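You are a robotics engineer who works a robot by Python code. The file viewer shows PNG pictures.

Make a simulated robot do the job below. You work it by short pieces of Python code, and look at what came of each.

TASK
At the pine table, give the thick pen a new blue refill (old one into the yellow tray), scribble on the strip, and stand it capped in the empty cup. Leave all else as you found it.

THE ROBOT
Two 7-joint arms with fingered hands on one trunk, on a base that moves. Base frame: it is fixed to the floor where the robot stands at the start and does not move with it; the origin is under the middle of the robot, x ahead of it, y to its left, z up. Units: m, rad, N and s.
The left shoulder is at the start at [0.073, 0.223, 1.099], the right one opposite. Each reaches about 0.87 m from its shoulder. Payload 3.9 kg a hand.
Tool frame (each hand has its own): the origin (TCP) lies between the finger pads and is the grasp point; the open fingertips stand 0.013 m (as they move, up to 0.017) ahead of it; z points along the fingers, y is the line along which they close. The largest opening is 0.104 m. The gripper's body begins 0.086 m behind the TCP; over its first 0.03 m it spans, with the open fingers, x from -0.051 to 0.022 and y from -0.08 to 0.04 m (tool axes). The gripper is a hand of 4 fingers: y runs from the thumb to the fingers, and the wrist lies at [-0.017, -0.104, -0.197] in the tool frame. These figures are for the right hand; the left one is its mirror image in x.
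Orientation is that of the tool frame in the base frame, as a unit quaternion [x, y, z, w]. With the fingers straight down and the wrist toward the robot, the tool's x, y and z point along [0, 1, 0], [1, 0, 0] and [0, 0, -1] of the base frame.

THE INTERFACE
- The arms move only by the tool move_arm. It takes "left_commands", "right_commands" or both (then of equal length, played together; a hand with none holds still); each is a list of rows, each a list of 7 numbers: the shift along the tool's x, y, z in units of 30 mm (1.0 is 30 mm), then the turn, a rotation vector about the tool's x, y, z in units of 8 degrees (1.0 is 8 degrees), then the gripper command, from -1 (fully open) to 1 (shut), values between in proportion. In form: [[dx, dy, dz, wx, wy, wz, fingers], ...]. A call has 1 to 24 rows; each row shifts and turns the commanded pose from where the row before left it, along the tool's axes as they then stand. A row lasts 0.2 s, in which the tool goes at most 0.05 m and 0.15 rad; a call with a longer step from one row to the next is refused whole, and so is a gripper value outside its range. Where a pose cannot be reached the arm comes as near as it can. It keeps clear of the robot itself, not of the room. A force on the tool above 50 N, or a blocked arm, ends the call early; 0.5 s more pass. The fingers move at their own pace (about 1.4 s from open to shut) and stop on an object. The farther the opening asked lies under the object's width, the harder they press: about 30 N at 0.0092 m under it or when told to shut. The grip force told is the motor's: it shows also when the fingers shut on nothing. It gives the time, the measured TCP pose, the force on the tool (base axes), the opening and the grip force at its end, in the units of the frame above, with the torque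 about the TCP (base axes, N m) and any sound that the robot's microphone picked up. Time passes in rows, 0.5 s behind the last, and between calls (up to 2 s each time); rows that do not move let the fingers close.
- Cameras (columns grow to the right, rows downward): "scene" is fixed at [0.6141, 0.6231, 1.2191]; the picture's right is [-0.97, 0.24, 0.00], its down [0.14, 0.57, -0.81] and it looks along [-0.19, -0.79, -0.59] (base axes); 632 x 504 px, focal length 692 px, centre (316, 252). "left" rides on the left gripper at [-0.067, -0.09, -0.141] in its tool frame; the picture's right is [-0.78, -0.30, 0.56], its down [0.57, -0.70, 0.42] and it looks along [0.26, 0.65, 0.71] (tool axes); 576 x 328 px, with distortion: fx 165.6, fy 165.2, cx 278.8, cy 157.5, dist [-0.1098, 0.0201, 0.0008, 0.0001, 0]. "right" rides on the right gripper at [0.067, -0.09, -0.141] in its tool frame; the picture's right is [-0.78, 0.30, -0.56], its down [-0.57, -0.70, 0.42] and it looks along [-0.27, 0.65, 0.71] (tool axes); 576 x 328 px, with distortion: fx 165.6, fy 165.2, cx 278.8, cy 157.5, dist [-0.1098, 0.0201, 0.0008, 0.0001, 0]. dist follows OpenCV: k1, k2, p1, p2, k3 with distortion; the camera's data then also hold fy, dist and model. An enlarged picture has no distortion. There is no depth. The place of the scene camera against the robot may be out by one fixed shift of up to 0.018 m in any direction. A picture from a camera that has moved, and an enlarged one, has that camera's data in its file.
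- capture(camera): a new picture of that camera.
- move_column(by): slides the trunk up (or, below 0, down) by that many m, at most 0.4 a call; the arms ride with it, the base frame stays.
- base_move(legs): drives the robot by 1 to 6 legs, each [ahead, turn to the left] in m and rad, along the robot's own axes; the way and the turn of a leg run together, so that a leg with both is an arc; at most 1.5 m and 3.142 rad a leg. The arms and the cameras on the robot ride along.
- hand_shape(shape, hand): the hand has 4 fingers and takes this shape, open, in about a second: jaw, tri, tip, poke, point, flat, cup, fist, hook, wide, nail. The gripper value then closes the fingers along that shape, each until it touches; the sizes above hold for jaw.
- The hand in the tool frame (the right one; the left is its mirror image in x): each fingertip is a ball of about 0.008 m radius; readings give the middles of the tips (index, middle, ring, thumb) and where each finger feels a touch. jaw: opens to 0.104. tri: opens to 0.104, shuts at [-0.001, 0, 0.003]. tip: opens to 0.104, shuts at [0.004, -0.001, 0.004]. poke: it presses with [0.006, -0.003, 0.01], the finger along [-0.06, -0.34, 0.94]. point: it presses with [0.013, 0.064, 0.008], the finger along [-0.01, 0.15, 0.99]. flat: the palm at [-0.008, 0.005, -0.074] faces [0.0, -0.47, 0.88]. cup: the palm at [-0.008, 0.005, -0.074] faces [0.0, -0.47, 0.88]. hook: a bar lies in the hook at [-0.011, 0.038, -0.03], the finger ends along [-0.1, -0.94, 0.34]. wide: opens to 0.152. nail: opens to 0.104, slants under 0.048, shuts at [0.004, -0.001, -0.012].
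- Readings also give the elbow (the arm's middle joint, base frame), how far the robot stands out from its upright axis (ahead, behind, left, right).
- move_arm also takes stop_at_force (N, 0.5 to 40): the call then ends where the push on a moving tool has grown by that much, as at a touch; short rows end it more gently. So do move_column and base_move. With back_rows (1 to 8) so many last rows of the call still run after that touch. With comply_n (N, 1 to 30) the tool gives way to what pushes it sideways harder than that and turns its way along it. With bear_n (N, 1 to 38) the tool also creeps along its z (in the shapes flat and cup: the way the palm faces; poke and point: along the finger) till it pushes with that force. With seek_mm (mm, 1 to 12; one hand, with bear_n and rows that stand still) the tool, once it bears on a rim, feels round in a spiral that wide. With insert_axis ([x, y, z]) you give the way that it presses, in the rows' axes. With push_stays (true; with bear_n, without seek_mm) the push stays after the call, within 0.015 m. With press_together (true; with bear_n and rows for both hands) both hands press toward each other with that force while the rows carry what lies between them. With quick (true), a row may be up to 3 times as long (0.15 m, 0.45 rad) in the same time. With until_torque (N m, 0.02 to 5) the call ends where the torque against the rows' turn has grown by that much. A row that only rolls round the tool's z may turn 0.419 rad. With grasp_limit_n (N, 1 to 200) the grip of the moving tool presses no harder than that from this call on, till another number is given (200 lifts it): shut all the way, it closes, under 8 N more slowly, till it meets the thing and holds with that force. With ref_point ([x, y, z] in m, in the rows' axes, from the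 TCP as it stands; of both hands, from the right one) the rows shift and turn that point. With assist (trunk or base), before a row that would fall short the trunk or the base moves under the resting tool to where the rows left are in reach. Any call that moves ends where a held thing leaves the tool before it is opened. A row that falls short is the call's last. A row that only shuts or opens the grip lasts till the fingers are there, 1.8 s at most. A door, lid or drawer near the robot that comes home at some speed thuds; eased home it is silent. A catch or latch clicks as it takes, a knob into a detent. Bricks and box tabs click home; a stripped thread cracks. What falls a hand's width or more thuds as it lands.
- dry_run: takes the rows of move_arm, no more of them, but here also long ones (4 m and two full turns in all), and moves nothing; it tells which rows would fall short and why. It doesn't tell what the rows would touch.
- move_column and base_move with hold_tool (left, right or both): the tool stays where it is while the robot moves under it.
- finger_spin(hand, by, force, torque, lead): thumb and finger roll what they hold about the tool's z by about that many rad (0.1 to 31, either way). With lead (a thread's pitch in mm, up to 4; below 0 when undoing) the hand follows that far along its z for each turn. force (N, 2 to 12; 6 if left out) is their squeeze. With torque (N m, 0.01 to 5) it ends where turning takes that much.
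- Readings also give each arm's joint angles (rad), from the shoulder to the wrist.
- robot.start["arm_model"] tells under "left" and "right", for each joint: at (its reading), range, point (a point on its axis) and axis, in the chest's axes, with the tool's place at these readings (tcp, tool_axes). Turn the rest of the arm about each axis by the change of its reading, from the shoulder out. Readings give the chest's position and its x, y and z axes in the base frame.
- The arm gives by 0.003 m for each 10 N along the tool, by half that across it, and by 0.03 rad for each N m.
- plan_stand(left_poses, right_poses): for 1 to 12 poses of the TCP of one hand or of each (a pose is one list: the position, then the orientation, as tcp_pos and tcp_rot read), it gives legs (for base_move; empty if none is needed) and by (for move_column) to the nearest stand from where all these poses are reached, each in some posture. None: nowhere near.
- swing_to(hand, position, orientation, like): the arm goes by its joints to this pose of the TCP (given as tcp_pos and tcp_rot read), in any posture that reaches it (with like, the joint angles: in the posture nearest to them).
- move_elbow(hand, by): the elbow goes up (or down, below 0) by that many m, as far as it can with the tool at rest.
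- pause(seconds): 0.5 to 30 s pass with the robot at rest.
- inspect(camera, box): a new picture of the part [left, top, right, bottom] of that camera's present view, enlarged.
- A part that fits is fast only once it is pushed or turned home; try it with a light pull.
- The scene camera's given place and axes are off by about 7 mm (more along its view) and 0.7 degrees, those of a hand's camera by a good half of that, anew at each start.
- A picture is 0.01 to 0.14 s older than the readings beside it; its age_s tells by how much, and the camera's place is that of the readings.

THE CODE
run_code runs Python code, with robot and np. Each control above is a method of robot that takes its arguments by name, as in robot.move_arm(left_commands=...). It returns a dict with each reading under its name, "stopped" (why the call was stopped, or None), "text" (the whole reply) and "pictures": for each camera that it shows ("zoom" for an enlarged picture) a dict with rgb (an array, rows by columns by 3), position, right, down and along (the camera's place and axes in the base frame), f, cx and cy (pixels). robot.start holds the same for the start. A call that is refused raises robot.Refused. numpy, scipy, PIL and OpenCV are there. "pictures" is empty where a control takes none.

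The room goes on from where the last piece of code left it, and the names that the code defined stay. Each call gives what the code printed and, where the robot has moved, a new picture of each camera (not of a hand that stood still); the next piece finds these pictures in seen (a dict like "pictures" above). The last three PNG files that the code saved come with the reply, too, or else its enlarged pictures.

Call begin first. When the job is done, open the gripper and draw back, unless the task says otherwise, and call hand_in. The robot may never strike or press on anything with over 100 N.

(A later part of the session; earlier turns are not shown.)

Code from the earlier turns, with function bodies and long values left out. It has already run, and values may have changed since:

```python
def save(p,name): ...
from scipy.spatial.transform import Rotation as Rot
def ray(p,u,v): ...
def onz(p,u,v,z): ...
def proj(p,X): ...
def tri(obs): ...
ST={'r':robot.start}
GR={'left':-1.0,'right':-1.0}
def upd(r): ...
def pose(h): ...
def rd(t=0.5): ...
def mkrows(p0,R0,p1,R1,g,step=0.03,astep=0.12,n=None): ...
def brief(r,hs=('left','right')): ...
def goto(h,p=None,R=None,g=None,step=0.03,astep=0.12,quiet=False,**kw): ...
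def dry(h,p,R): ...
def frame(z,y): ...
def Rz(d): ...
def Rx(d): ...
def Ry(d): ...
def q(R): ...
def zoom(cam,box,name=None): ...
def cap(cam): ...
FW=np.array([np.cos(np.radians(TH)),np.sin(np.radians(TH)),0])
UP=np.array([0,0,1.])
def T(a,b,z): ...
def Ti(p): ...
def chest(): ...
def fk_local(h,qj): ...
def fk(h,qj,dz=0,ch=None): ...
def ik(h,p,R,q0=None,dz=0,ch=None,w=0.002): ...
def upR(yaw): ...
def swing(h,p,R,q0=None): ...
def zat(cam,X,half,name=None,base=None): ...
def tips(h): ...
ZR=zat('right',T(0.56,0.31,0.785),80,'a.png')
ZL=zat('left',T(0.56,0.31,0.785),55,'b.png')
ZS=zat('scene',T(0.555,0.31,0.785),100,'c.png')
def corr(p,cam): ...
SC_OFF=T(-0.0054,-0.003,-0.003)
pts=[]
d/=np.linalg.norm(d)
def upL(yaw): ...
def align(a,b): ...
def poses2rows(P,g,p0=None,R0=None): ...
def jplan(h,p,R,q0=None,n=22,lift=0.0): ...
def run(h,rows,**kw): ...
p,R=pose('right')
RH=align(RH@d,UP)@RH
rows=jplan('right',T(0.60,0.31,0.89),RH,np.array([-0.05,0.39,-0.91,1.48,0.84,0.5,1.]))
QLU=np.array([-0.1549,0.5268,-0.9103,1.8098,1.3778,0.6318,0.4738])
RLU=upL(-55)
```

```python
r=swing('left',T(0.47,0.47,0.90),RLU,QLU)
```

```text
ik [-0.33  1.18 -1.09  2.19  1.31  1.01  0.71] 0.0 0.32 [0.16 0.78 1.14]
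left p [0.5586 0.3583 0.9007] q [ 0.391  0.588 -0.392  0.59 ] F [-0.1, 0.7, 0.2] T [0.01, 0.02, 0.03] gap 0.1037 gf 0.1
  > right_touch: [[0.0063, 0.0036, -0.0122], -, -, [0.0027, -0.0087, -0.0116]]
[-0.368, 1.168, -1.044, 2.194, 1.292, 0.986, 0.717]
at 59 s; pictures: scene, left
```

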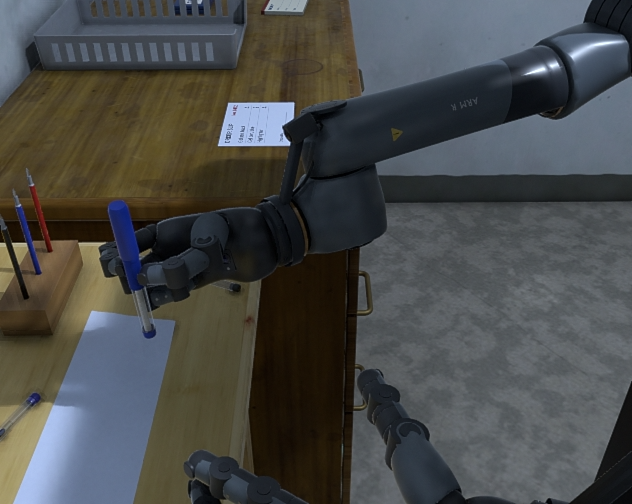

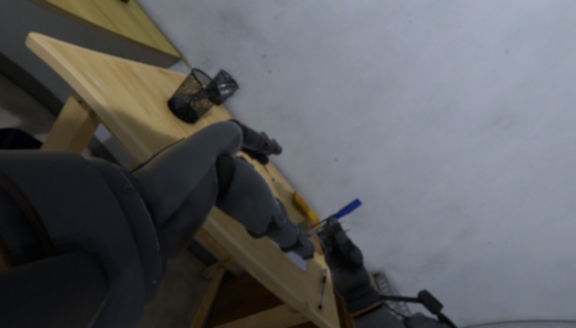

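```python
r=goto('left',T(0.545,0.39,0.86),RLU)
def grip(h,g,n=1,**kw):
    GR[h]=g
    r=upd(robot.move_arm(**{h+'_commands':[[0,0,0,0,0,0,float(g)]]*n},**kw));return r
def shape(h,s):
    r=upd(robot.hand_shape(shape=s,hand=h));GR[h]=-1.0;return r
ims=[]
for s,gs in (('tri',(0.6,0.8)),('hook',(0.0,1.0))):
    r=shape('left',s)
    for g in gs:
        r=grip('left',g,3,grasp_limit_n=10);r=rd(1.0);print(s,g,r['left_fingertips'],r['left_finger_gap'])
        ims.append(zoom('scene',[130,300,386,504])['rgb'])
save(np.vstack([np.hstack(ims[:2]),np.hstack(ims[2:])]),'a.png')
r=shape('left','tri')
```

```text
left p [0.6163 0.2643 0.8607] q [ 0.393  0.588 -0.392  0.588] F [-0.2, -0.6, 0.1] T [-0.01, -0.02, 0.02] gap 0.1037 gf 0.0
  > right_touch: [[0.0055, 0.003, -0.0119], -, -, [0.0024, -0.0079, -0.0115]]
  err mm [ 0.7283 -0.6462  0.7   ] deg 0.17
tri 0.6 [[-0.0079, 0.0182, 0.0045], [0.0106, 0.0182, 0.0044], [0.0301, -0.0059, -0.0541], [0.0006, -0.0189, 0.0038]] 0.021
tri 0.8 [[-0.0079, 0.0137, 0.0039], [0.0107, 0.0128, 0.0034], [0.0301, -0.0059, -0.0541], [0.0007, -0.0145, 0.0028]] 0.0092
hook 0.0 [[-0.0086, 0.0116, -0.0325], [0.0112, 0.0129, -0.0266], [0.0317, 0.0089, -0.0324], [-0.0505, 0.0483, -0.0417]] 0.0203
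hook 1.0 [[-0.0096, 0.0025, -0.0531], [0.0111, 0.0014, -0.0502], [0.0317, -0.0002, -0.054], [-0.0404, 0.0514, -0.0446]] 0.001
at 75 s; pictures: scene, left, a.png
```

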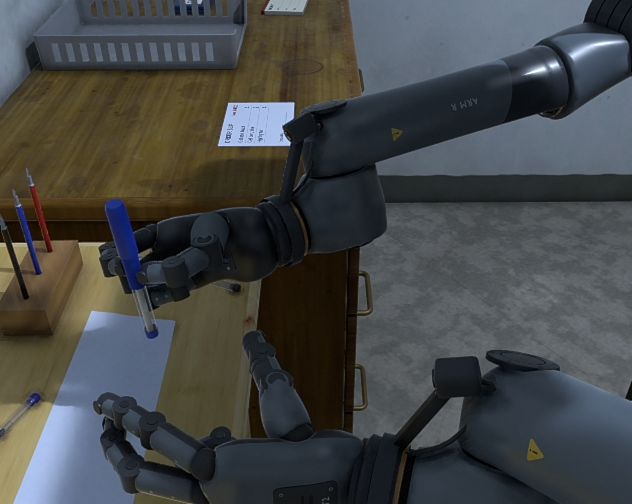

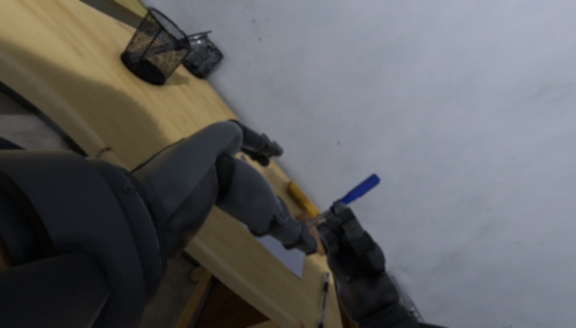

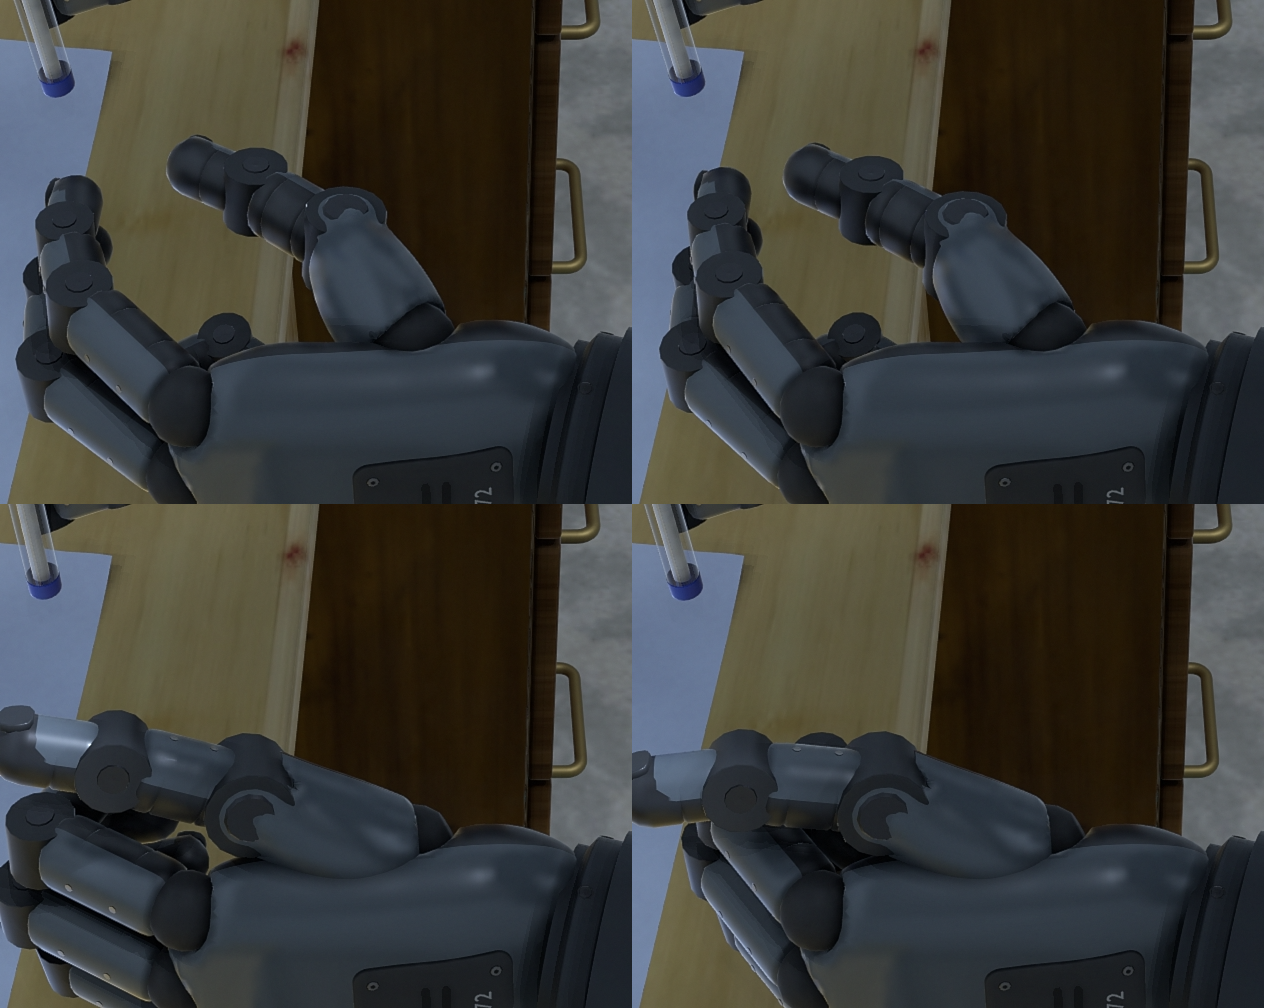

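```python
p,R=pose('right');pin=p+R@np.array([0.004,-0.002,-0.012]);print(Ti(pin))
r=goto('left',pin-0.034*UP-0.04*RLU[:,2],RLU,g=0.25);r=rd(1.0)
def views(X,hs=(70,55,85),names=('a.png','b.png','c.png')):
    global ZR,ZL,ZS
    ZR=zat('right',X,hs[0],names[0]) if hs[0] else None
    ZL=zat('left',X,hs[1],names[1]) if hs[1] else None
    ZS=zat('scene',X,hs[2],names[2]) if hs[2] else None
views(pin,(80,70,110))
print(r['left_fingertips'])
tp=tips('left')
for k in (0,1,3):print(proj(ZR,tp[k]),proj(ZL,tp[k]),proj(ZS,tp[k]))
```

```text
[0.5952 0.299  0.8914]
left p [0.6305 0.2039 0.8561] q [ 0.394  0.588 -0.391  0.588] F [0.3, -0.4, -0.2] T [0.02, 0.01, -0.03] gap 0.0479 gf 3.1
  > right_touch: [[0.0061, 0.0033, -0.0119], -, -, [0.0018, -0.0081, -0.0119]]
  err mm [ 0.7083  1.6488 -1.3446] deg 0.28
[[-0.0097, 0.0272, 0.003], [0.0107, 0.0273, 0.0039], [0.0303, -0.0074, -0.0541], [-0.0006, -0.0283, 0.0033]]
[301.9644 263.6469] [114.2799  87.4718] [291.0444 438.1539]
[352.4454 266.6773] [ 65.2395 124.6231] [300.9656 493.2188]
[411.3273 334.7543] [151.6149 270.161 ] [481.4675 382.8464]
at 78 s; pictures: scene, left, a.png, b.png, c.png
```

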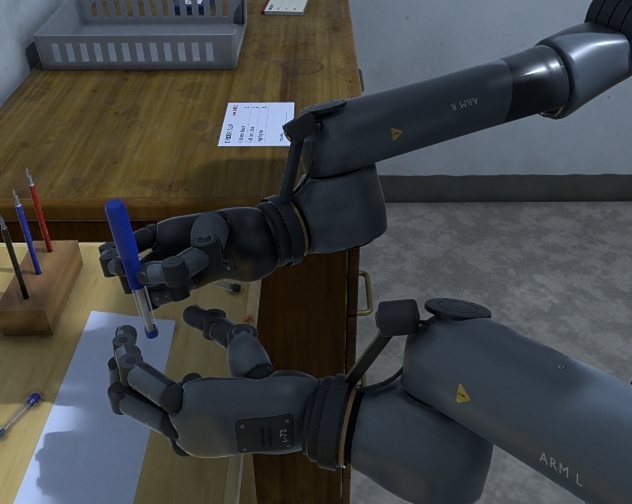

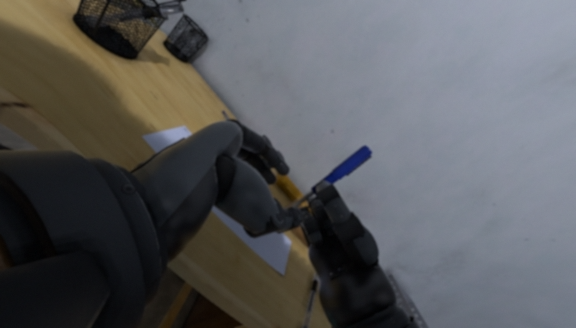

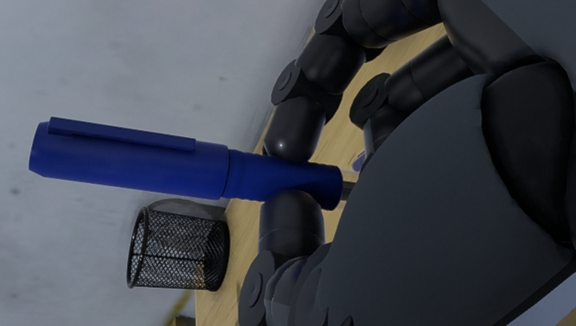

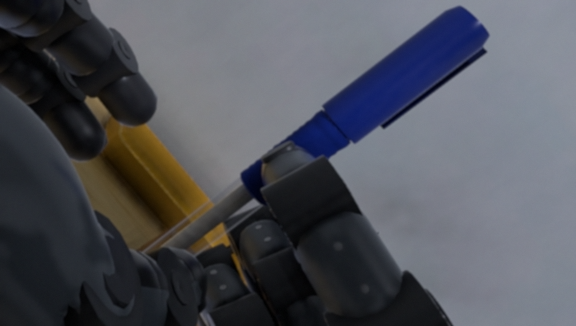

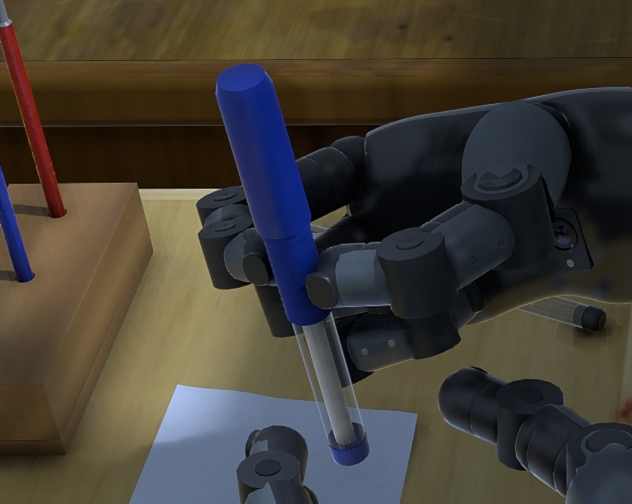

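```python
OFF={'left':(-0.0044,-0.0032,0),'right':(0,-0.004,0),'scene':(0.005,-0.0053,0)}
def corr(p,cam):
    p=dict(p);o=OFF[cam]
    p['position']=np.array(p['position'])+o[0]*np.array(p['right'])+o[1]*np.array(p['down'])+o[2]*np.array(p['along'])
    return p
cR,cL,cS=corr(ZR,'right'),corr(ZL,'left'),corr(ZS,'scene')
pts=[]
for nm,a,b,c in [('capend',(35,147),(473,22),(241,77)),('capmouth',(222,171),(338,122),(286,228)),('gripend',(340,187),(255,182),(308,312))]:
    X,e=tri([(cR,*a),(cL,*b),(cS,*c)]);print(nm,Ti(X),e);pts.append(X)
def line3(obs):
    N=[];B=[]
    for p,a,b in obs:
        o,d1=ray(p,*a);_,d2=ray(p,*b);n=np.cross(d1,d2);n/=np.linalg.norm(n);N.append(n);B.append(n@o)
    N=np.array(N);B=np.array(B);u,s,vt=np.linalg.svd(N);d=vt[-1]
    if d[2]<0:d=-d
    X=np.linalg.lstsq(np.vstack([N,d]),np.r_[B,0],rcond=None)[0]
    return X,d,N@X-B,s
def online(X,d,p,u,v):
    o,r_=ray(p,u,v);t=np.linalg.lstsq(np.column_stack([d,-r_]),o-X,rcond=None)[0];return X+t[0]*d
X,dd,res,s=line3([(cR,(35,147),(340,187)),(cL,(473,22),(180,240)),(cS,(241,77),(350,452))])
print(Ti(dd),res,s)
for pt in [(241,77),(286,228),(308,312),(347,437),(350,455)]:print(Ti(online(X,dd,cS,*pt)))
```

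```text
capend [0.5972 0.3064 0.959 ] [0.0021 0.0019 0.0004]
capmouth [0.5948 0.3034 0.9103] [0.0006 0.0009 0.001 ]
gripend [0.5938 0.2999 0.8771] [0.0037 0.0033 0.0005]
[0.0427 0.071  0.9966] [ 0.0046 -0.0064  0.0066] [1.3244 1.1162 0.0107]
[0.5971 0.3065 0.9587]
[0.595  0.3029 0.9088]
[0.5937 0.3008 0.8784]
[0.5915 0.2972 0.8281]
[0.5912 0.2966 0.8207]
at 78 s; pictures: none, as the robot has not moved
```

```python
def line3(obs,ref):
    N=[];B=[]
    for p,a,b in obs:
        o,d1=ray(p,*a);_,d2=ray(p,*b);n=np.cross(d1,d2);n/=np.linalg.norm(n);N.append(n);B.append(n@o)
    N=np.array(N);B=np.array(B);u,s,vt=np.linalg.svd(N);d=vt[-1]
    if d[2]<0:d=-d
    X=np.linalg.lstsq(np.vstack([N,d]),np.r_[B,d@ref],rcond=None)[0]
    return X,d,N@X-B,s
X,dd,res,s=line3([(cR,(35,147),(340,187)),(cL,(473,22),(180,240)),(cS,(241,77),(350,452))],T(0.593,0.3,0.856))
print(Ti(X),Ti(dd),res)
RG=align(UP,dd)@upL(-82)
r=goto('left',X-0.04*RG[:,2],RG,g=0.4)
r=goto('left',X-0.003*RG[:,2],RG,step=0.005,stop_at_force=2)
r=rd();print(r['left_fingertips'])
views(X+0.015*UP,(60,55,75))
```

```text
[0.5927 0.2992 0.8561] [0.0427 0.071  0.9966] [ 0.0003 -0.0005  0.0005]
left p [0.6443 0.2055 0.8533] q [-0.486 -0.479  0.55  -0.482] F [1.0, 0.8, 0.2] T [-0.01, -0.03, -0.03] gap 0.0298 gf 0.1
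  > right_touch: [[0.0054, 0.0028, -0.0122], -, -, [0.0023, -0.0079, -0.0115]]
  err mm [-1.475  -0.3399 -0.2032] deg 0.45
left p [0.6455 0.1706 0.855 ] q [-0.487 -0.479  0.549 -0.482] F [-1.0, 0.5, -0.2] T [0.01, -0.01, 0.02] gap 0.0295 gf 0.0
STOPPED stopped in row 8 (left hand): the force on the tool changed by as much as was asked (hand on the other arm); the commanded pose now lies on the row's line, as far along as the tool got
  > left_touch: [-, -, -, [0.0027, -0.0273, 0.0134]]
  > right_touch: [[0.0054, 0.0029, -0.0122], -, [-0.0331, -0.0083, -0.0394], [0.0021, -0.0077, -0.0121]]
  err mm [ 2.4313  1.5839 -0.886 ] deg 0.29
[[-0.009, 0.0235, 0.0039], [0.0103, 0.023, 0.0049], [0.0303, -0.0074, -0.0541], [0.0002, -0.024, 0.0031]]
at 82 s; pictures: scene, left, a.png, b.png, c.png
```

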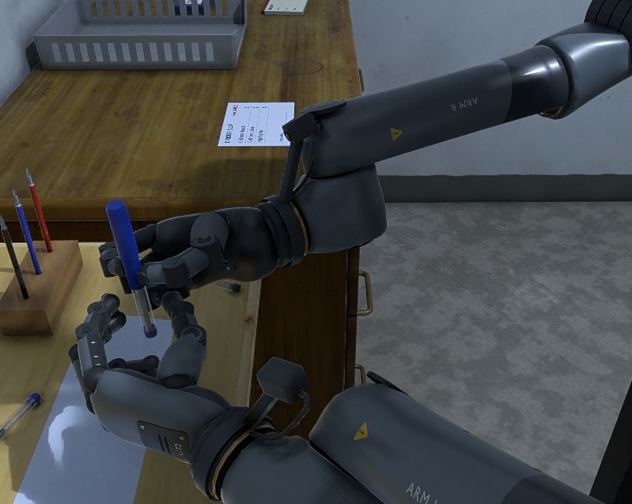

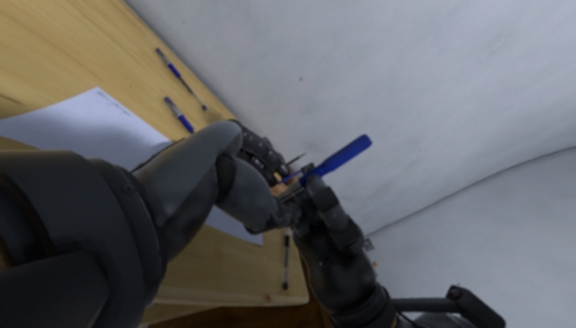

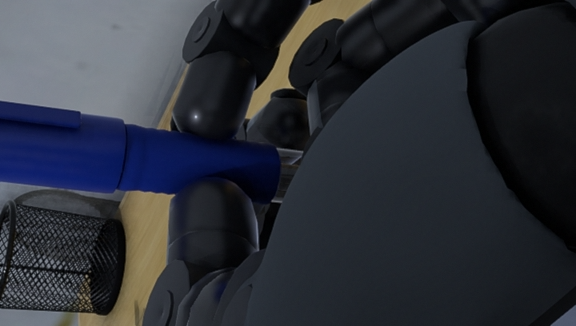

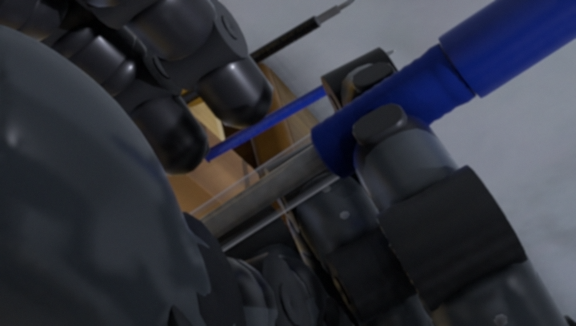

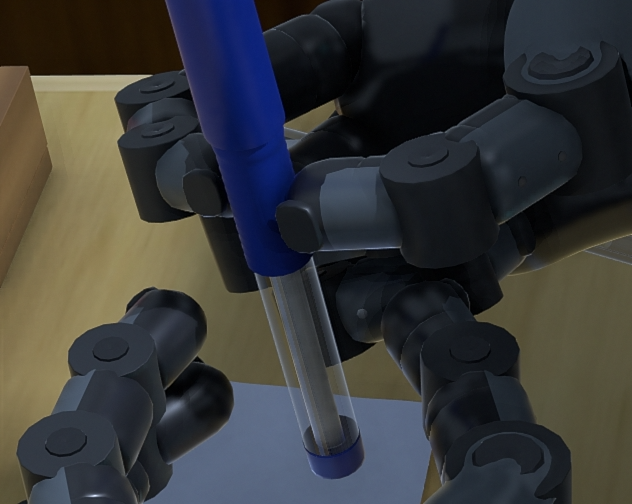

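```python
r=grip('left',0.62,2)
r=goto('left',X-0.0025*RG[:,2],RG,step=0.002,stop_at_force=2)
r=grip('left',1.0,4,grasp_limit_n=10);brief(r);print(r['left_fingertips'])
views(X+0.015*UP,(0,55,75))
```

```text
left p [0.6431 0.1701 0.8555] q [-0.49  -0.477  0.546 -0.484] F [0.4, 1.4, -0.6] T [0.03, 0.0, -0.03] gap 0.0181 gf 0.0
STOPPED stopped in row 2 (left hand): the force on the tool changed by as much as was asked (hand on the other arm); the commanded pose now lies on the row's line, as far along as the tool got
  > left_touch: [-, -, -, [0.0054, -0.0212, 0.0128]]
  > right_touch: [[0.0049, 0.003, -0.0121], -, [-0.0326, -0.0036, -0.0376], [0.0016, -0.0085, -0.012]]
  err mm [ 0.0679  1.5816 -0.4182] deg 0.32
left p [0.6429 0.1703 0.8554] q [-0.49  -0.478  0.546 -0.483] F [-1.1, 0.3, 0.5] T [0.04, -0.04, 0.0] gap 0.0056 gf 10.5
right p [0.6524 0.1727 0.8876] q [ 0.615  0.172  0.628 -0.444] F [-0.7, -1.1, -0.3] T [-0.09, -0.04, 0.06] gap 0.0072 gf 6.2
  > left_touch: [[-0.0083, 0.0065, 0.0046], [0.0112, 0.005, 0.0049], -, [0.0, -0.005, 0.0063]]
  > right_touch: [[0.0059, 0.0041, -0.012], -, [-0.0351, 0.0138, -0.0283], [0.0018, -0.0078, -0.0126]]
[[-0.0081, 0.0111, 0.0029], [0.0116, 0.0119, 0.0038], [0.03, -0.0074, -0.0604], [-0.0005, -0.0099, 0.0029]]
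at 86 s; pictures: scene, left, b.png, c.png
```

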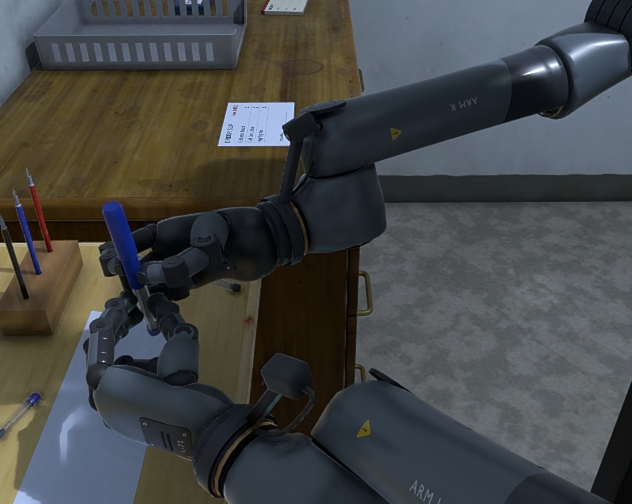

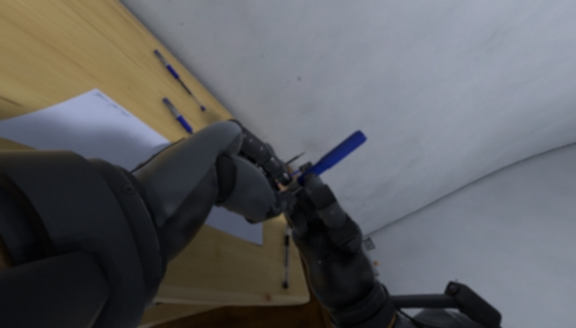

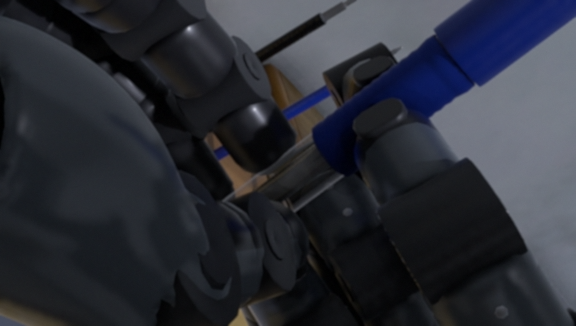

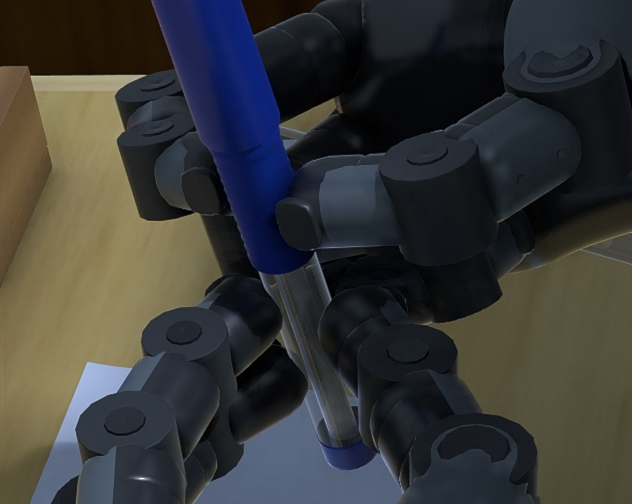

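```python
p,R=pose('right');tp=tips('right');pin=(tp[0]+tp[3])/2;ax=tp[0]-tp[3];ax/=np.linalg.norm(ax)
wr=p+R@np.array([-0.017,-0.104,-0.197])
if np.cross(ax,wr-pin)[2]<0:ax=-ax
P=[]
for a in np.linspace(0,28,15)[1:]:
    Q=Rot.from_rotvec(ax*np.radians(a)).as_matrix();P.append((pin+Q@(p-pin),Q@R))
rows=poses2rows(P,GR['right'],p,R)
print(robot.dry_run(right_commands=rows)['text'])
r=run('right',rows,stop_at_force=4);print(r['left_fingertips'],r['right_fingertips'])
views(X+0.015*UP,(0,55,75))
```

```text
every row is in reach
right fingertips at the last pose, as now bent (base frame): [[0.654, 0.156, 0.891], [0.61, 0.129, 0.89], [0.598, 0.125, 0.875], [0.633, 0.17, 0.891]]
right p [0.6503 0.1708 0.8817] q [ 0.77   0.237  0.489 -0.335] F [2.2, 0.7, -0.2] T [0.03, -0.01, 0.01] gap 0.0072 gf 5.8
  > left_touch: [[-0.0084, 0.0055, 0.0053], [0.0113, 0.0055, 0.0055], -, [0.0004, -0.0052, 0.006]]
  > right_touch: [[0.0052, 0.0017, -0.0095], -, -, [0.0034, -0.0082, -0.0128]]
[0.12, 0.808, -0.92, 2.121, 2.71, 0.698, -0.374]
[[-0.0081, 0.0111, 0.0029], [0.0111, 0.0101, 0.0035], [0.0302, -0.0042, -0.0649], [-0.0005, -0.0099, 0.0029]] [[0.0077, 0.0089, -0.0118], [-0.0112, -0.0032, -0.0583], [-0.0296, -0.0038, -0.064], [0.0008, -0.0138, -0.0135]]
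at 89 s; pictures: scene, right, b.png, c.png
```

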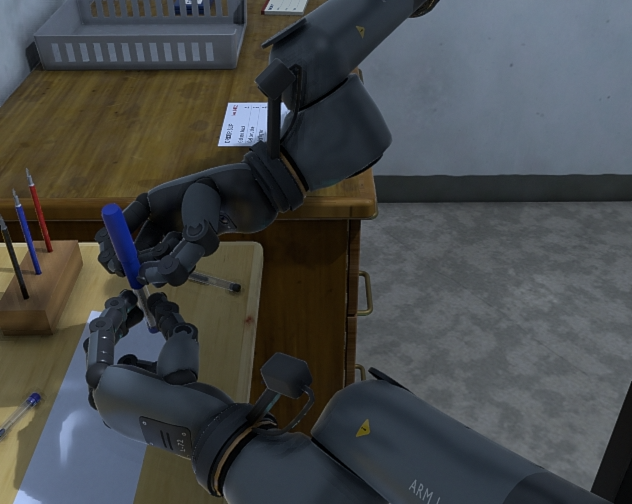

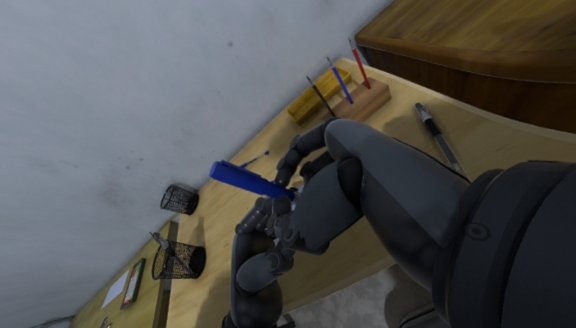

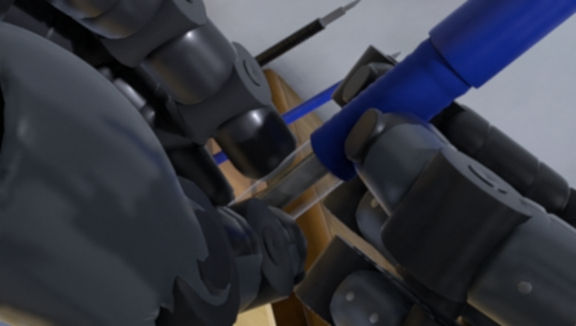

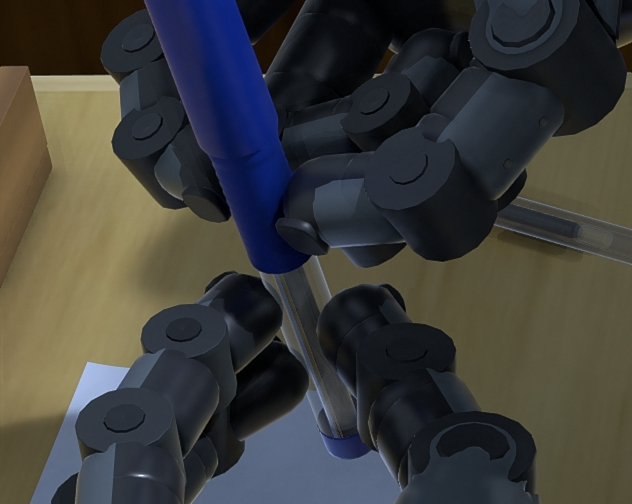

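```python
r=grip('left',0.8,3);brief(r);print(r['left_fingertips'],r['right_fingertips'])
p,R=pose('left')
r=goto('left',p+0.0055*R[:,2],R,step=0.002,stop_at_force=3)
r=rd();brief(r);print(r['left_fingertips'],r['right_fingertips'])
views(X+0.015*UP,(60,55,75))
```

```text
left p [0.6432 0.1698 0.8555] q [-0.49  -0.478  0.546 -0.483] F [-0.3, 0.6, 0.4] T [0.0, 0.01, 0.05] gap 0.0091 gf 0.0
right p [0.6498 0.1708 0.8815] q [ 0.771  0.236  0.489 -0.333] F [-0.3, -0.4, -0.5] T [0.0, 0.0, -0.02] gap 0.0072 gf 6.1
  > right_touch: [[0.0061, 0.0025, -0.0109], -, -, [0.0027, -0.0079, -0.0121]]
[[-0.0084, 0.0129, 0.0036], [0.0114, 0.0124, 0.0041], [0.0303, -0.0075, -0.0548], [0.0, -0.0149, 0.0031]] [[0.008, 0.0077, -0.012], [-0.0112, -0.0032, -0.0583], [-0.0296, -0.0038, -0.064], [0.0008, -0.0138, -0.0135]]
left p [0.6419 0.1643 0.8568] q [-0.49  -0.478  0.546 -0.483] F [-0.3, -0.4, -0.4] T [-0.01, -0.01, 0.01] gap 0.0094 gf 0.2
  > left_touch: [-, -, -, [-0.0022, -0.0097, 0.0099]]
  > right_touch: [[0.0052, 0.0043, -0.0119], -, -, [0.0034, -0.0079, -0.0126]]
  err mm [-0.8967 -0.0257  0.9545] deg 0.0
left p [0.6418 0.1643 0.8567] q [-0.49  -0.478  0.546 -0.483] F [-0.3, 1.1, -0.2] T [-0.01, 0.02, -0.01] gap 0.0094 gf 0.0
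right p [0.6499 0.1708 0.8816] q [ 0.77   0.238  0.49  -0.334] F [0.0, -1.2, -0.8] T [0.01, -0.02, -0.01] gap 0.0072 gf 5.7
  > left_touch: [-, -, -, [-0.0029, -0.0103, 0.0101]]
  > right_touch: [[0.0056, 0.0042, -0.011], -, -, [0.0028, -0.0073, -0.0117]]
[[-0.0084, 0.0129, 0.0036], [0.0114, 0.0124, 0.0041], [0.0299, -0.0071, -0.054], [0.0, -0.0149, 0.0031]] [[0.008, 0.0077, -0.012], [-0.0112, -0.0032, -0.0583], [-0.0296, -0.0038, -0.064], [0.0008, -0.0138, -0.0135]]
at 92 s; pictures: scene, left, a.png, b.png, c.png
```

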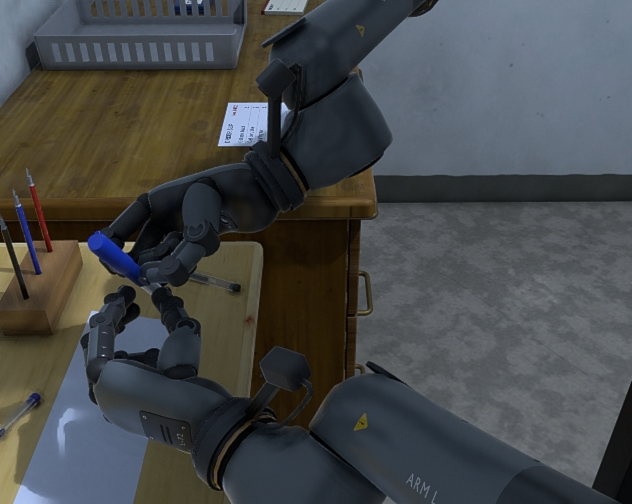

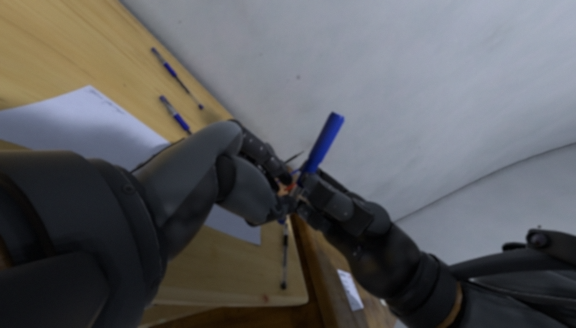

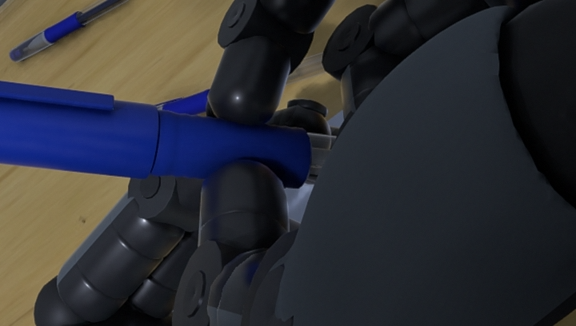

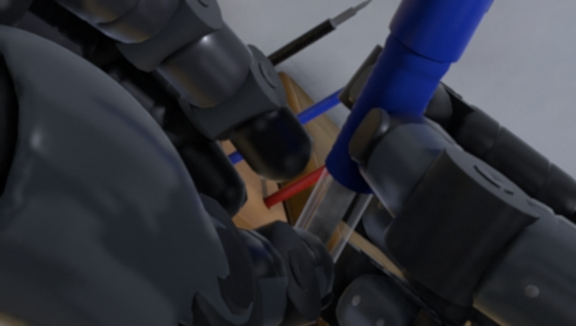

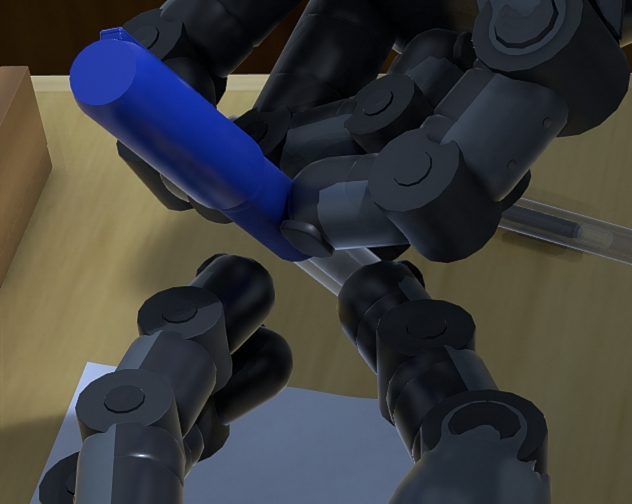

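```python
r=grip('left',0.5,2)
p,R=pose('left')
r=goto('left',p-0.045*R[:,2]-0.01*UP,R,step=0.01)
RH2=align(dd,UP)@RH
r=goto('right',T(0.60,0.31,0.905),RH2,step=0.01,astep=0.05)
r=rd();brief(r);print(r['right_fingertips'],r['right_joint angles'])
p,R=pose('right');pin=p+R@np.array([0.004,-0.002,-0.012])
views(pin,(80,80,110))
```

```text
left p [0.6455 0.2071 0.8441] q [-0.49  -0.478  0.546 -0.483] F [-0.5, -0.1, 0.6] T [0.0, 0.0, 0.0] gap 0.0244 gf 0.1
  > right_touch: [[0.0061, 0.0042, -0.0106], -, -, [0.0027, -0.0077, -0.0127]]
  err mm [ 0.3    -1.8897  0.227 ] deg 0.0
right p [0.6535 0.1756 0.9073] q [ 0.585  0.16   0.653 -0.455] F [0.8, 0.2, 0.0] T [-0.02, -0.01, -0.03] gap 0.0069 gf 5.3
  > right_touch: [[0.0065, 0.0043, -0.0098], -, -, [0.0018, -0.008, -0.0122]]
  err mm [1.2332 0.5341 2.3   ] deg 0.73
left p [0.6454 0.2081 0.8429] q [-0.49  -0.478  0.546 -0.483] F [-0.7, -0.8, 0.7] T [0.0, -0.03, 0.01] gap 0.0244 gf 0.0
right p [0.6535 0.1753 0.907 ] q [ 0.584  0.162  0.65  -0.458] F [0.0, -0.3, 0.3] T [0.0, 0.03, -0.01] gap 0.0069 gf 5.9
  > right_touch: [[0.0066, 0.0033, -0.01], -, -, [0.0019, -0.008, -0.0114]]
[[0.0077, 0.0092, -0.0119], [-0.0112, -0.0032, -0.0583], [-0.0296, -0.0038, -0.064], [-0.0005, -0.0139, -0.0147]] [-0.204, 0.492, -0.82, 1.932, 1.342, 0.375, 0.86]
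at 98 s; pictures: scene, right, left, a.png, b.png, c.png
```

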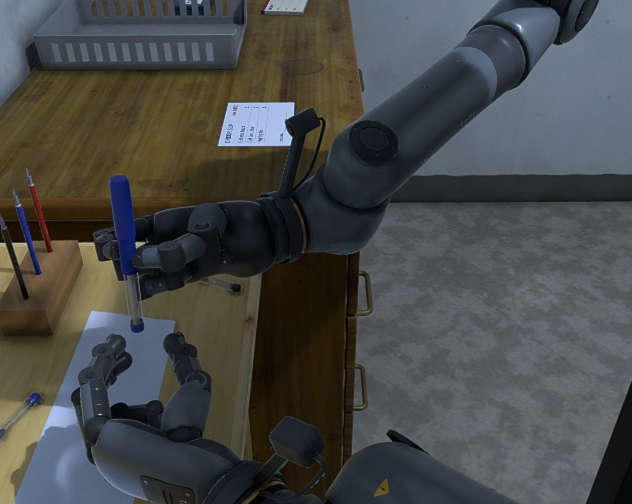

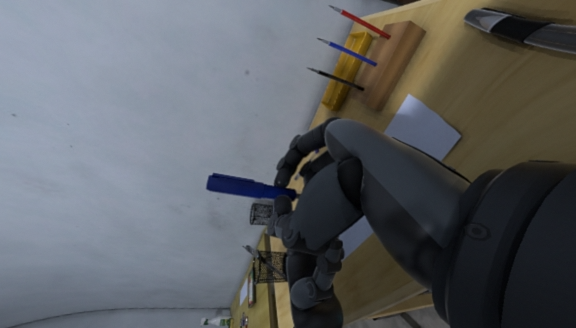

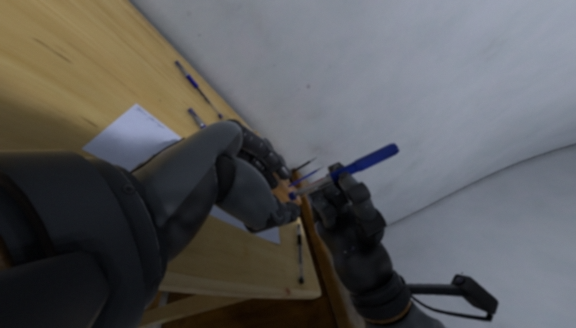

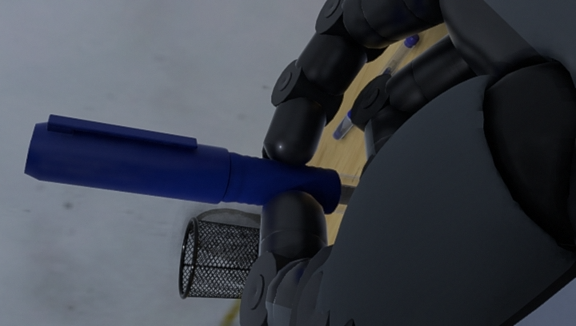

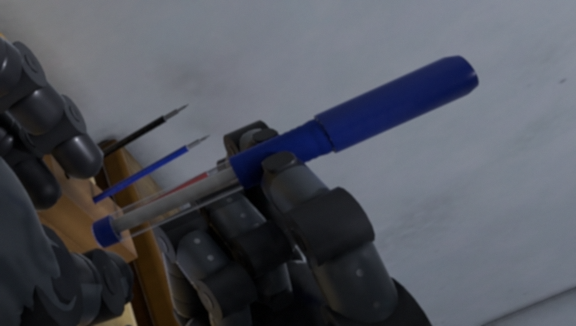

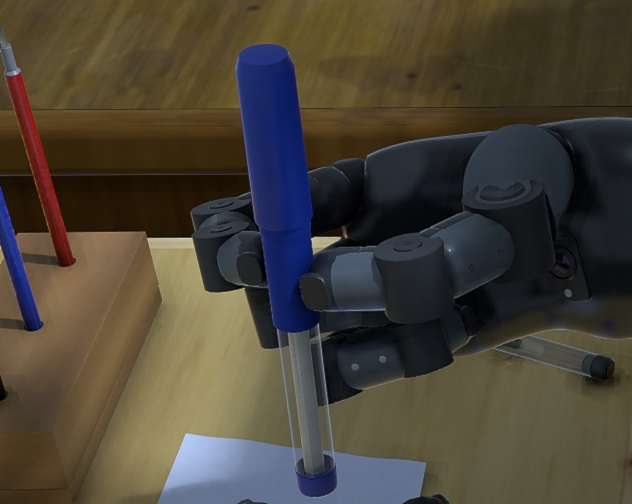

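```python
cR,cL,cS=corr(ZR,'right'),corr(ZL,'left'),corr(ZS,'scene')
for nm,a,b,c in [('capend',(31,149),(471,73),(262,54)),('capmouth',(224,175),(325,134),(283,217)),('gripend',(337,191),(238,173),(296,318)),('tail',None,(100,235),(318,485))]:
    X,e=tri(([(cR,*a)] if a else [])+[(cL,*b),(cS,*c)]);print(nm,Ti(X),e)
X,dd,res,s=line3([(cR,(31,149),(337,191)),(cL,(471,73),(100,235)),(cS,(262,54),(318,485))],T(0.593,0.3,0.863))
print(Ti(X),Ti(dd),res)
print('tail',Ti(online(X,dd,cS,318,485)),Ti(online(X,dd,cL,97,236)))
p,R=pose('right');print('pen in right tool',R.T@(X-p),R.T@dd, Ti((tips('right')[0]+tips('right')[3])/2))
```

```text
capend [0.5925 0.3002 0.9758] [0.0024 0.0023 0.0002]
capmouth [0.5951 0.303  0.9268] [0.0007 0.0011 0.0013]
gripend [0.5963 0.3037 0.8933] [0.0028 0.0018 0.0018]
tail [0.5985 0.3084 0.8382] [0.0009 0.0009]
[0.5976 0.3068 0.8636] [-0.0472 -0.0514  0.9976] [ 0.0002 -0.0005  0.0006]
tail [0.5987 0.3081 0.8387] [0.5988 0.3082 0.8364]
pen in right tool [-0.0387  0.0122 -0.0163] [ 0.9163 -0.3473  0.1996] [0.5939 0.2985 0.9075]
at 98 s; pictures: none, as the robot has not moved
```

```python
RG=align(UP,dd)@upL(-82)
XG=X+dd*(0.8585-X[2])
r=goto('left',XG-0.025*RG[:,2],RG,g=0.5,step=0.01)
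r=goto('left',XG-0.002*RG[:,2],RG,step=0.004,stop_at_force=2)
r=rd();p,R=pose('left');print('pen in left tool',R.T@(XG-p))
views(XG+0.015*UP,(0,55,75))
```

```text
left p [0.6519 0.1973 0.8603] q [ 0.543  0.477 -0.494  0.484] F [0.2, -0.1, 0.0] T [0.01, 0.02, 0.02] gap 0.0244 gf 0.1
  > right_touch: [[0.006, 0.0044, -0.0104], -, -, [0.002, -0.0081, -0.012]]
  err mm [ 0.577  -0.2548  0.6804] deg 0.06
left p [0.6489 0.1749 0.8596] q [ 0.542  0.478 -0.493  0.484] F [0.1, -0.1, -0.7] T [0.01, -0.02, -0.01] gap 0.0244 gf 0.0
  > right_touch: [[0.0062, 0.0046, -0.0099], -, -, [0.0018, -0.0085, -0.0118]]
  err mm [-0.7275  0.26    0.9991] deg 0.12
pen in left tool [0.0011 0.0007 0.0024]
at 101 s; pictures: scene, left, b.png, c.png
```

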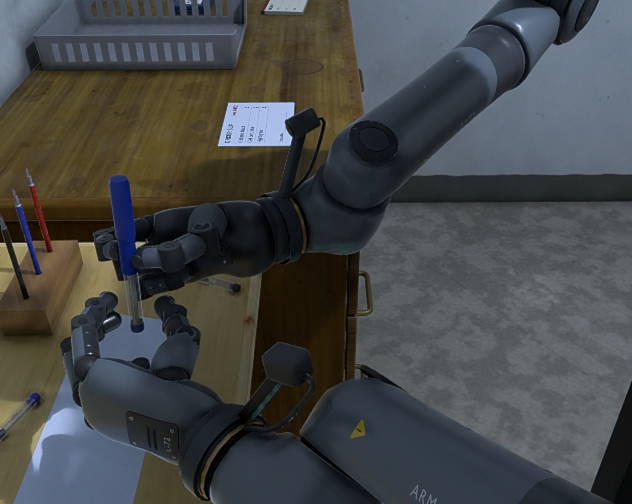

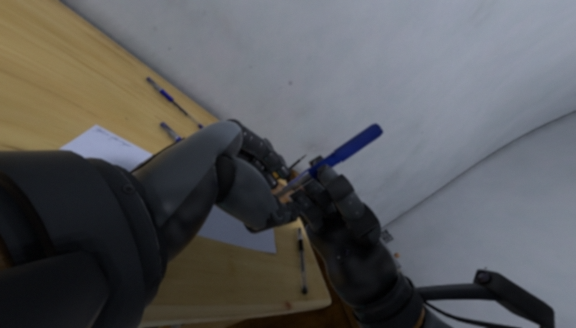

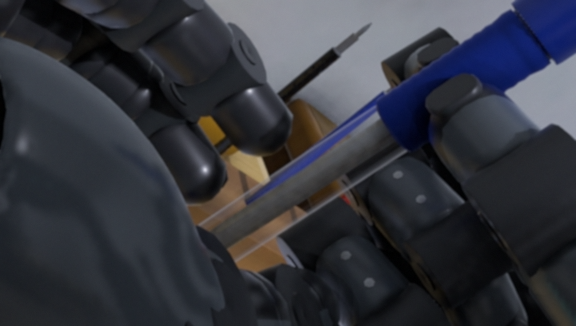

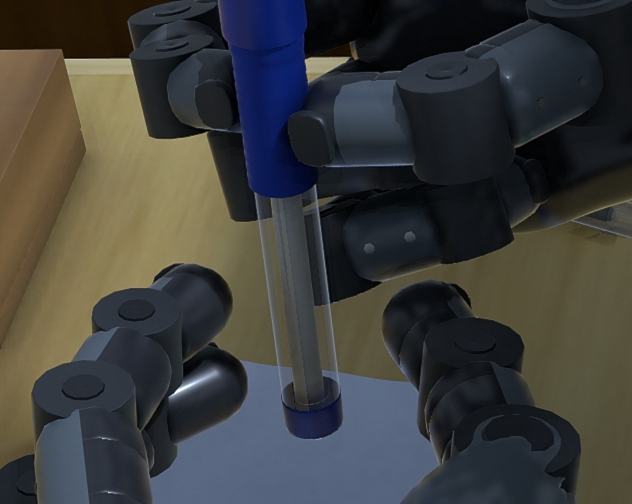

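```python
r=grip('left',0.7,2)
r=grip('left',1.0,4,grasp_limit_n=10);brief(r);print(r['left_fingertips'],r['right_fingertips'])
r=rd();brief(r)
views(XG+0.015*UP,(0,55,75))
```

```text
left p [0.6489 0.1751 0.8598] q [ 0.543  0.477 -0.493  0.485] F [-0.2, 1.0, 0.0] T [-0.03, -0.03, -0.02] gap 0.0071 gf 9.7
right p [0.6537 0.1751 0.907 ] q [ 0.584  0.162  0.65  -0.458] F [0.3, 0.0, -0.9] T [-0.01, -0.01, -0.03] gap 0.0068 gf 5.9
  > left_touch: [[-0.008, 0.0076, 0.0062], [0.0107, 0.0058, 0.0056], -, [0.0007, -0.0046, 0.0045]]
  > right_touch: [[0.0053, 0.0037, -0.0094], -, -, [0.0018, -0.0079, -0.0112]]
[[-0.0078, 0.0113, 0.0039], [0.0119, 0.0108, 0.0037], [0.0297, -0.006, -0.0611], [0.0001, -0.0112, 0.0016]] [[0.0077, 0.0092, -0.0119], [-0.0112, -0.0032, -0.0583], [-0.0296, -0.0038, -0.064], [-0.0004, -0.0144, -0.0126]]
left p [0.6489 0.1751 0.8598] q [ 0.543  0.477 -0.493  0.485] F [-0.6, -0.2, -0.4] T [0.0, 0.0, -0.03] gap 0.0071 gf 10.0
right p [0.6537 0.1752 0.907 ] q [ 0.584  0.162  0.65  -0.458] F [0.4, 0.0, 0.1] T [0.03, 0.02, -0.01] gap 0.0068 gf 6.1
  > left_touch: [[-0.0087, 0.0056, 0.0059], [0.011, 0.0065, 0.0063], -, [-0.0004, -0.0046, 0.0047]]
  > right_touch: [[0.0052, 0.0035, -0.0092], -, -, [0.0021, -0.0075, -0.0129]]
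at 104 s; pictures: scene, left, b.png, c.png
```

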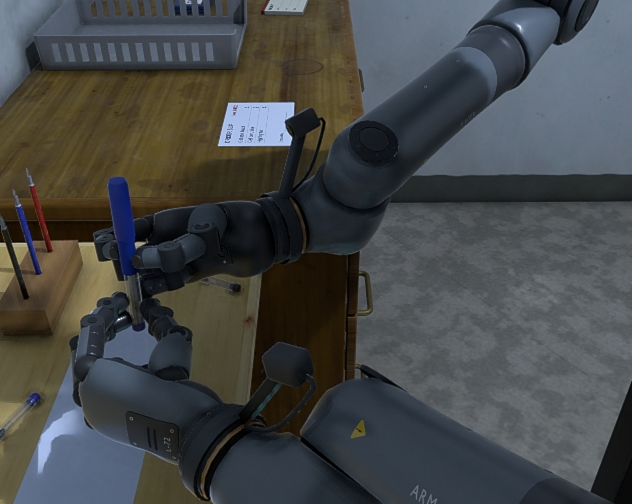

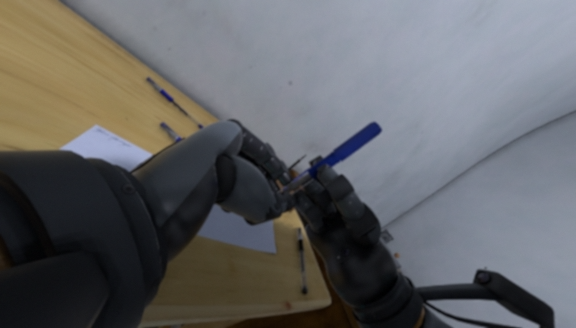

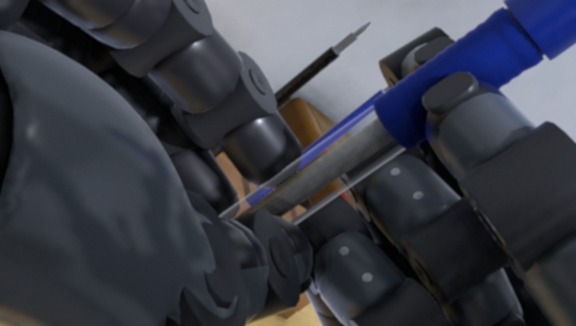

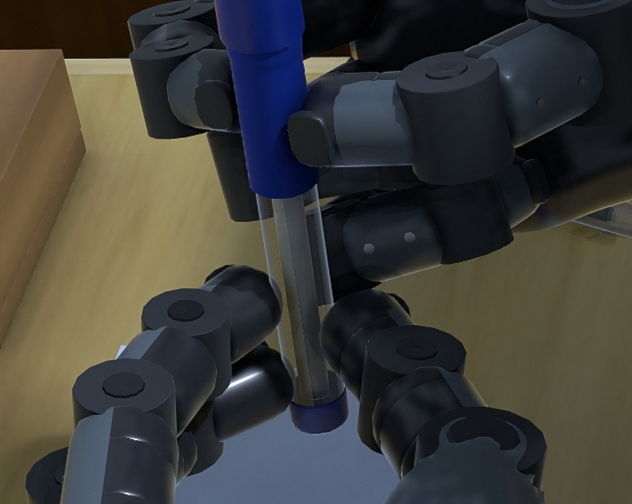

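```python
r=grip('left',0.6,3)
p,R=pose('left')
r=goto('left',p+0.0045*R[:,2]-0.002*UP,R,step=0.002,stop_at_force=2)
r=rd();brief(r)
views(XG+0.015*UP,(0,0,75),(None,None,'a.png'))
r=grip('left',1.0,4,grasp_limit_n=10);brief(r);print(r['left_fingertips'],r['right_fingertips'])
for i in range(3):r=rd();print(r['left_touch'])
views(XG+0.015*UP,(0,55,75))
```

```text
left p [0.6495 0.1701 0.8552] q [ 0.542  0.477 -0.493  0.484] F [0.0, 0.7, 0.3] T [-0.03, 0.01, -0.02] gap 0.0213 gf 0.0
  > right_touch: [[0.0048, 0.004, -0.0099], -, -, [0.0016, -0.0081, -0.0116]]
  err mm [ 0.8275 -0.5163 -2.4018] deg 0.0
left p [0.6496 0.1703 0.8551] q [ 0.542  0.477 -0.493  0.484] F [0.9, -0.2, -0.8] T [-0.03, 0.0, 0.02] gap 0.0213 gf 0.0
right p [0.6536 0.1752 0.907 ] q [ 0.584  0.162  0.65  -0.458] F [0.7, 0.4, 0.5] T [0.03, -0.02, -0.03] gap 0.0069 gf 6.0
  > right_touch: [[0.0047, 0.0046, -0.0095], -, -, [0.0023, -0.0083, -0.0125]]
left p [0.6496 0.1704 0.8551] q [ 0.543  0.477 -0.492  0.485] F [-0.8, 0.7, 0.5] T [-0.01, -0.02, 0.03] gap 0.002 gf 10.1
right p [0.6536 0.1751 0.907 ] q [ 0.584  0.162  0.65  -0.458] F [0.0, 0.2, -0.4] T [0.0, -0.04, 0.01] gap 0.0069 gf 6.1
  > left_touch: [[-0.0079, 0.0034, 0.0012], [0.011, 0.0017, 0.0007], -, [-0.0007, -0.0058, -0.0008]]
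  > right_touch: [[0.005, 0.004, -0.0086], -, -, [0.0024, -0.0073, -0.0118]]
[[-0.0073, 0.0078, 0.0039], [0.011, 0.0078, 0.0046], [0.0297, -0.0073, -0.0617], [-0.0001, -0.0109, 0.0027]] [[0.008, 0.0082, -0.0119], [-0.0112, -0.0032, -0.0583], [-0.0296, -0.0038, -0.064], [0.0006, -0.0142, -0.0134]]
[[-0.0081, 0.0042, 0.0008], [0.011, 0.0018, 0.0005], None, [0.0, -0.006, -0.0008]]
[[-0.0078, 0.0042, 0.0013], [0.0109, 0.0024, 0.001], None, [-0.0003, -0.0065, -0.0005]]
[[-0.0074, 0.0043, 0.001], [0.0107, 0.0023, 0.0005], None, [-0.0001, -0.0065, -0.0011]]
at 111 s; pictures: scene, left, a.png, b.png, c.png
```

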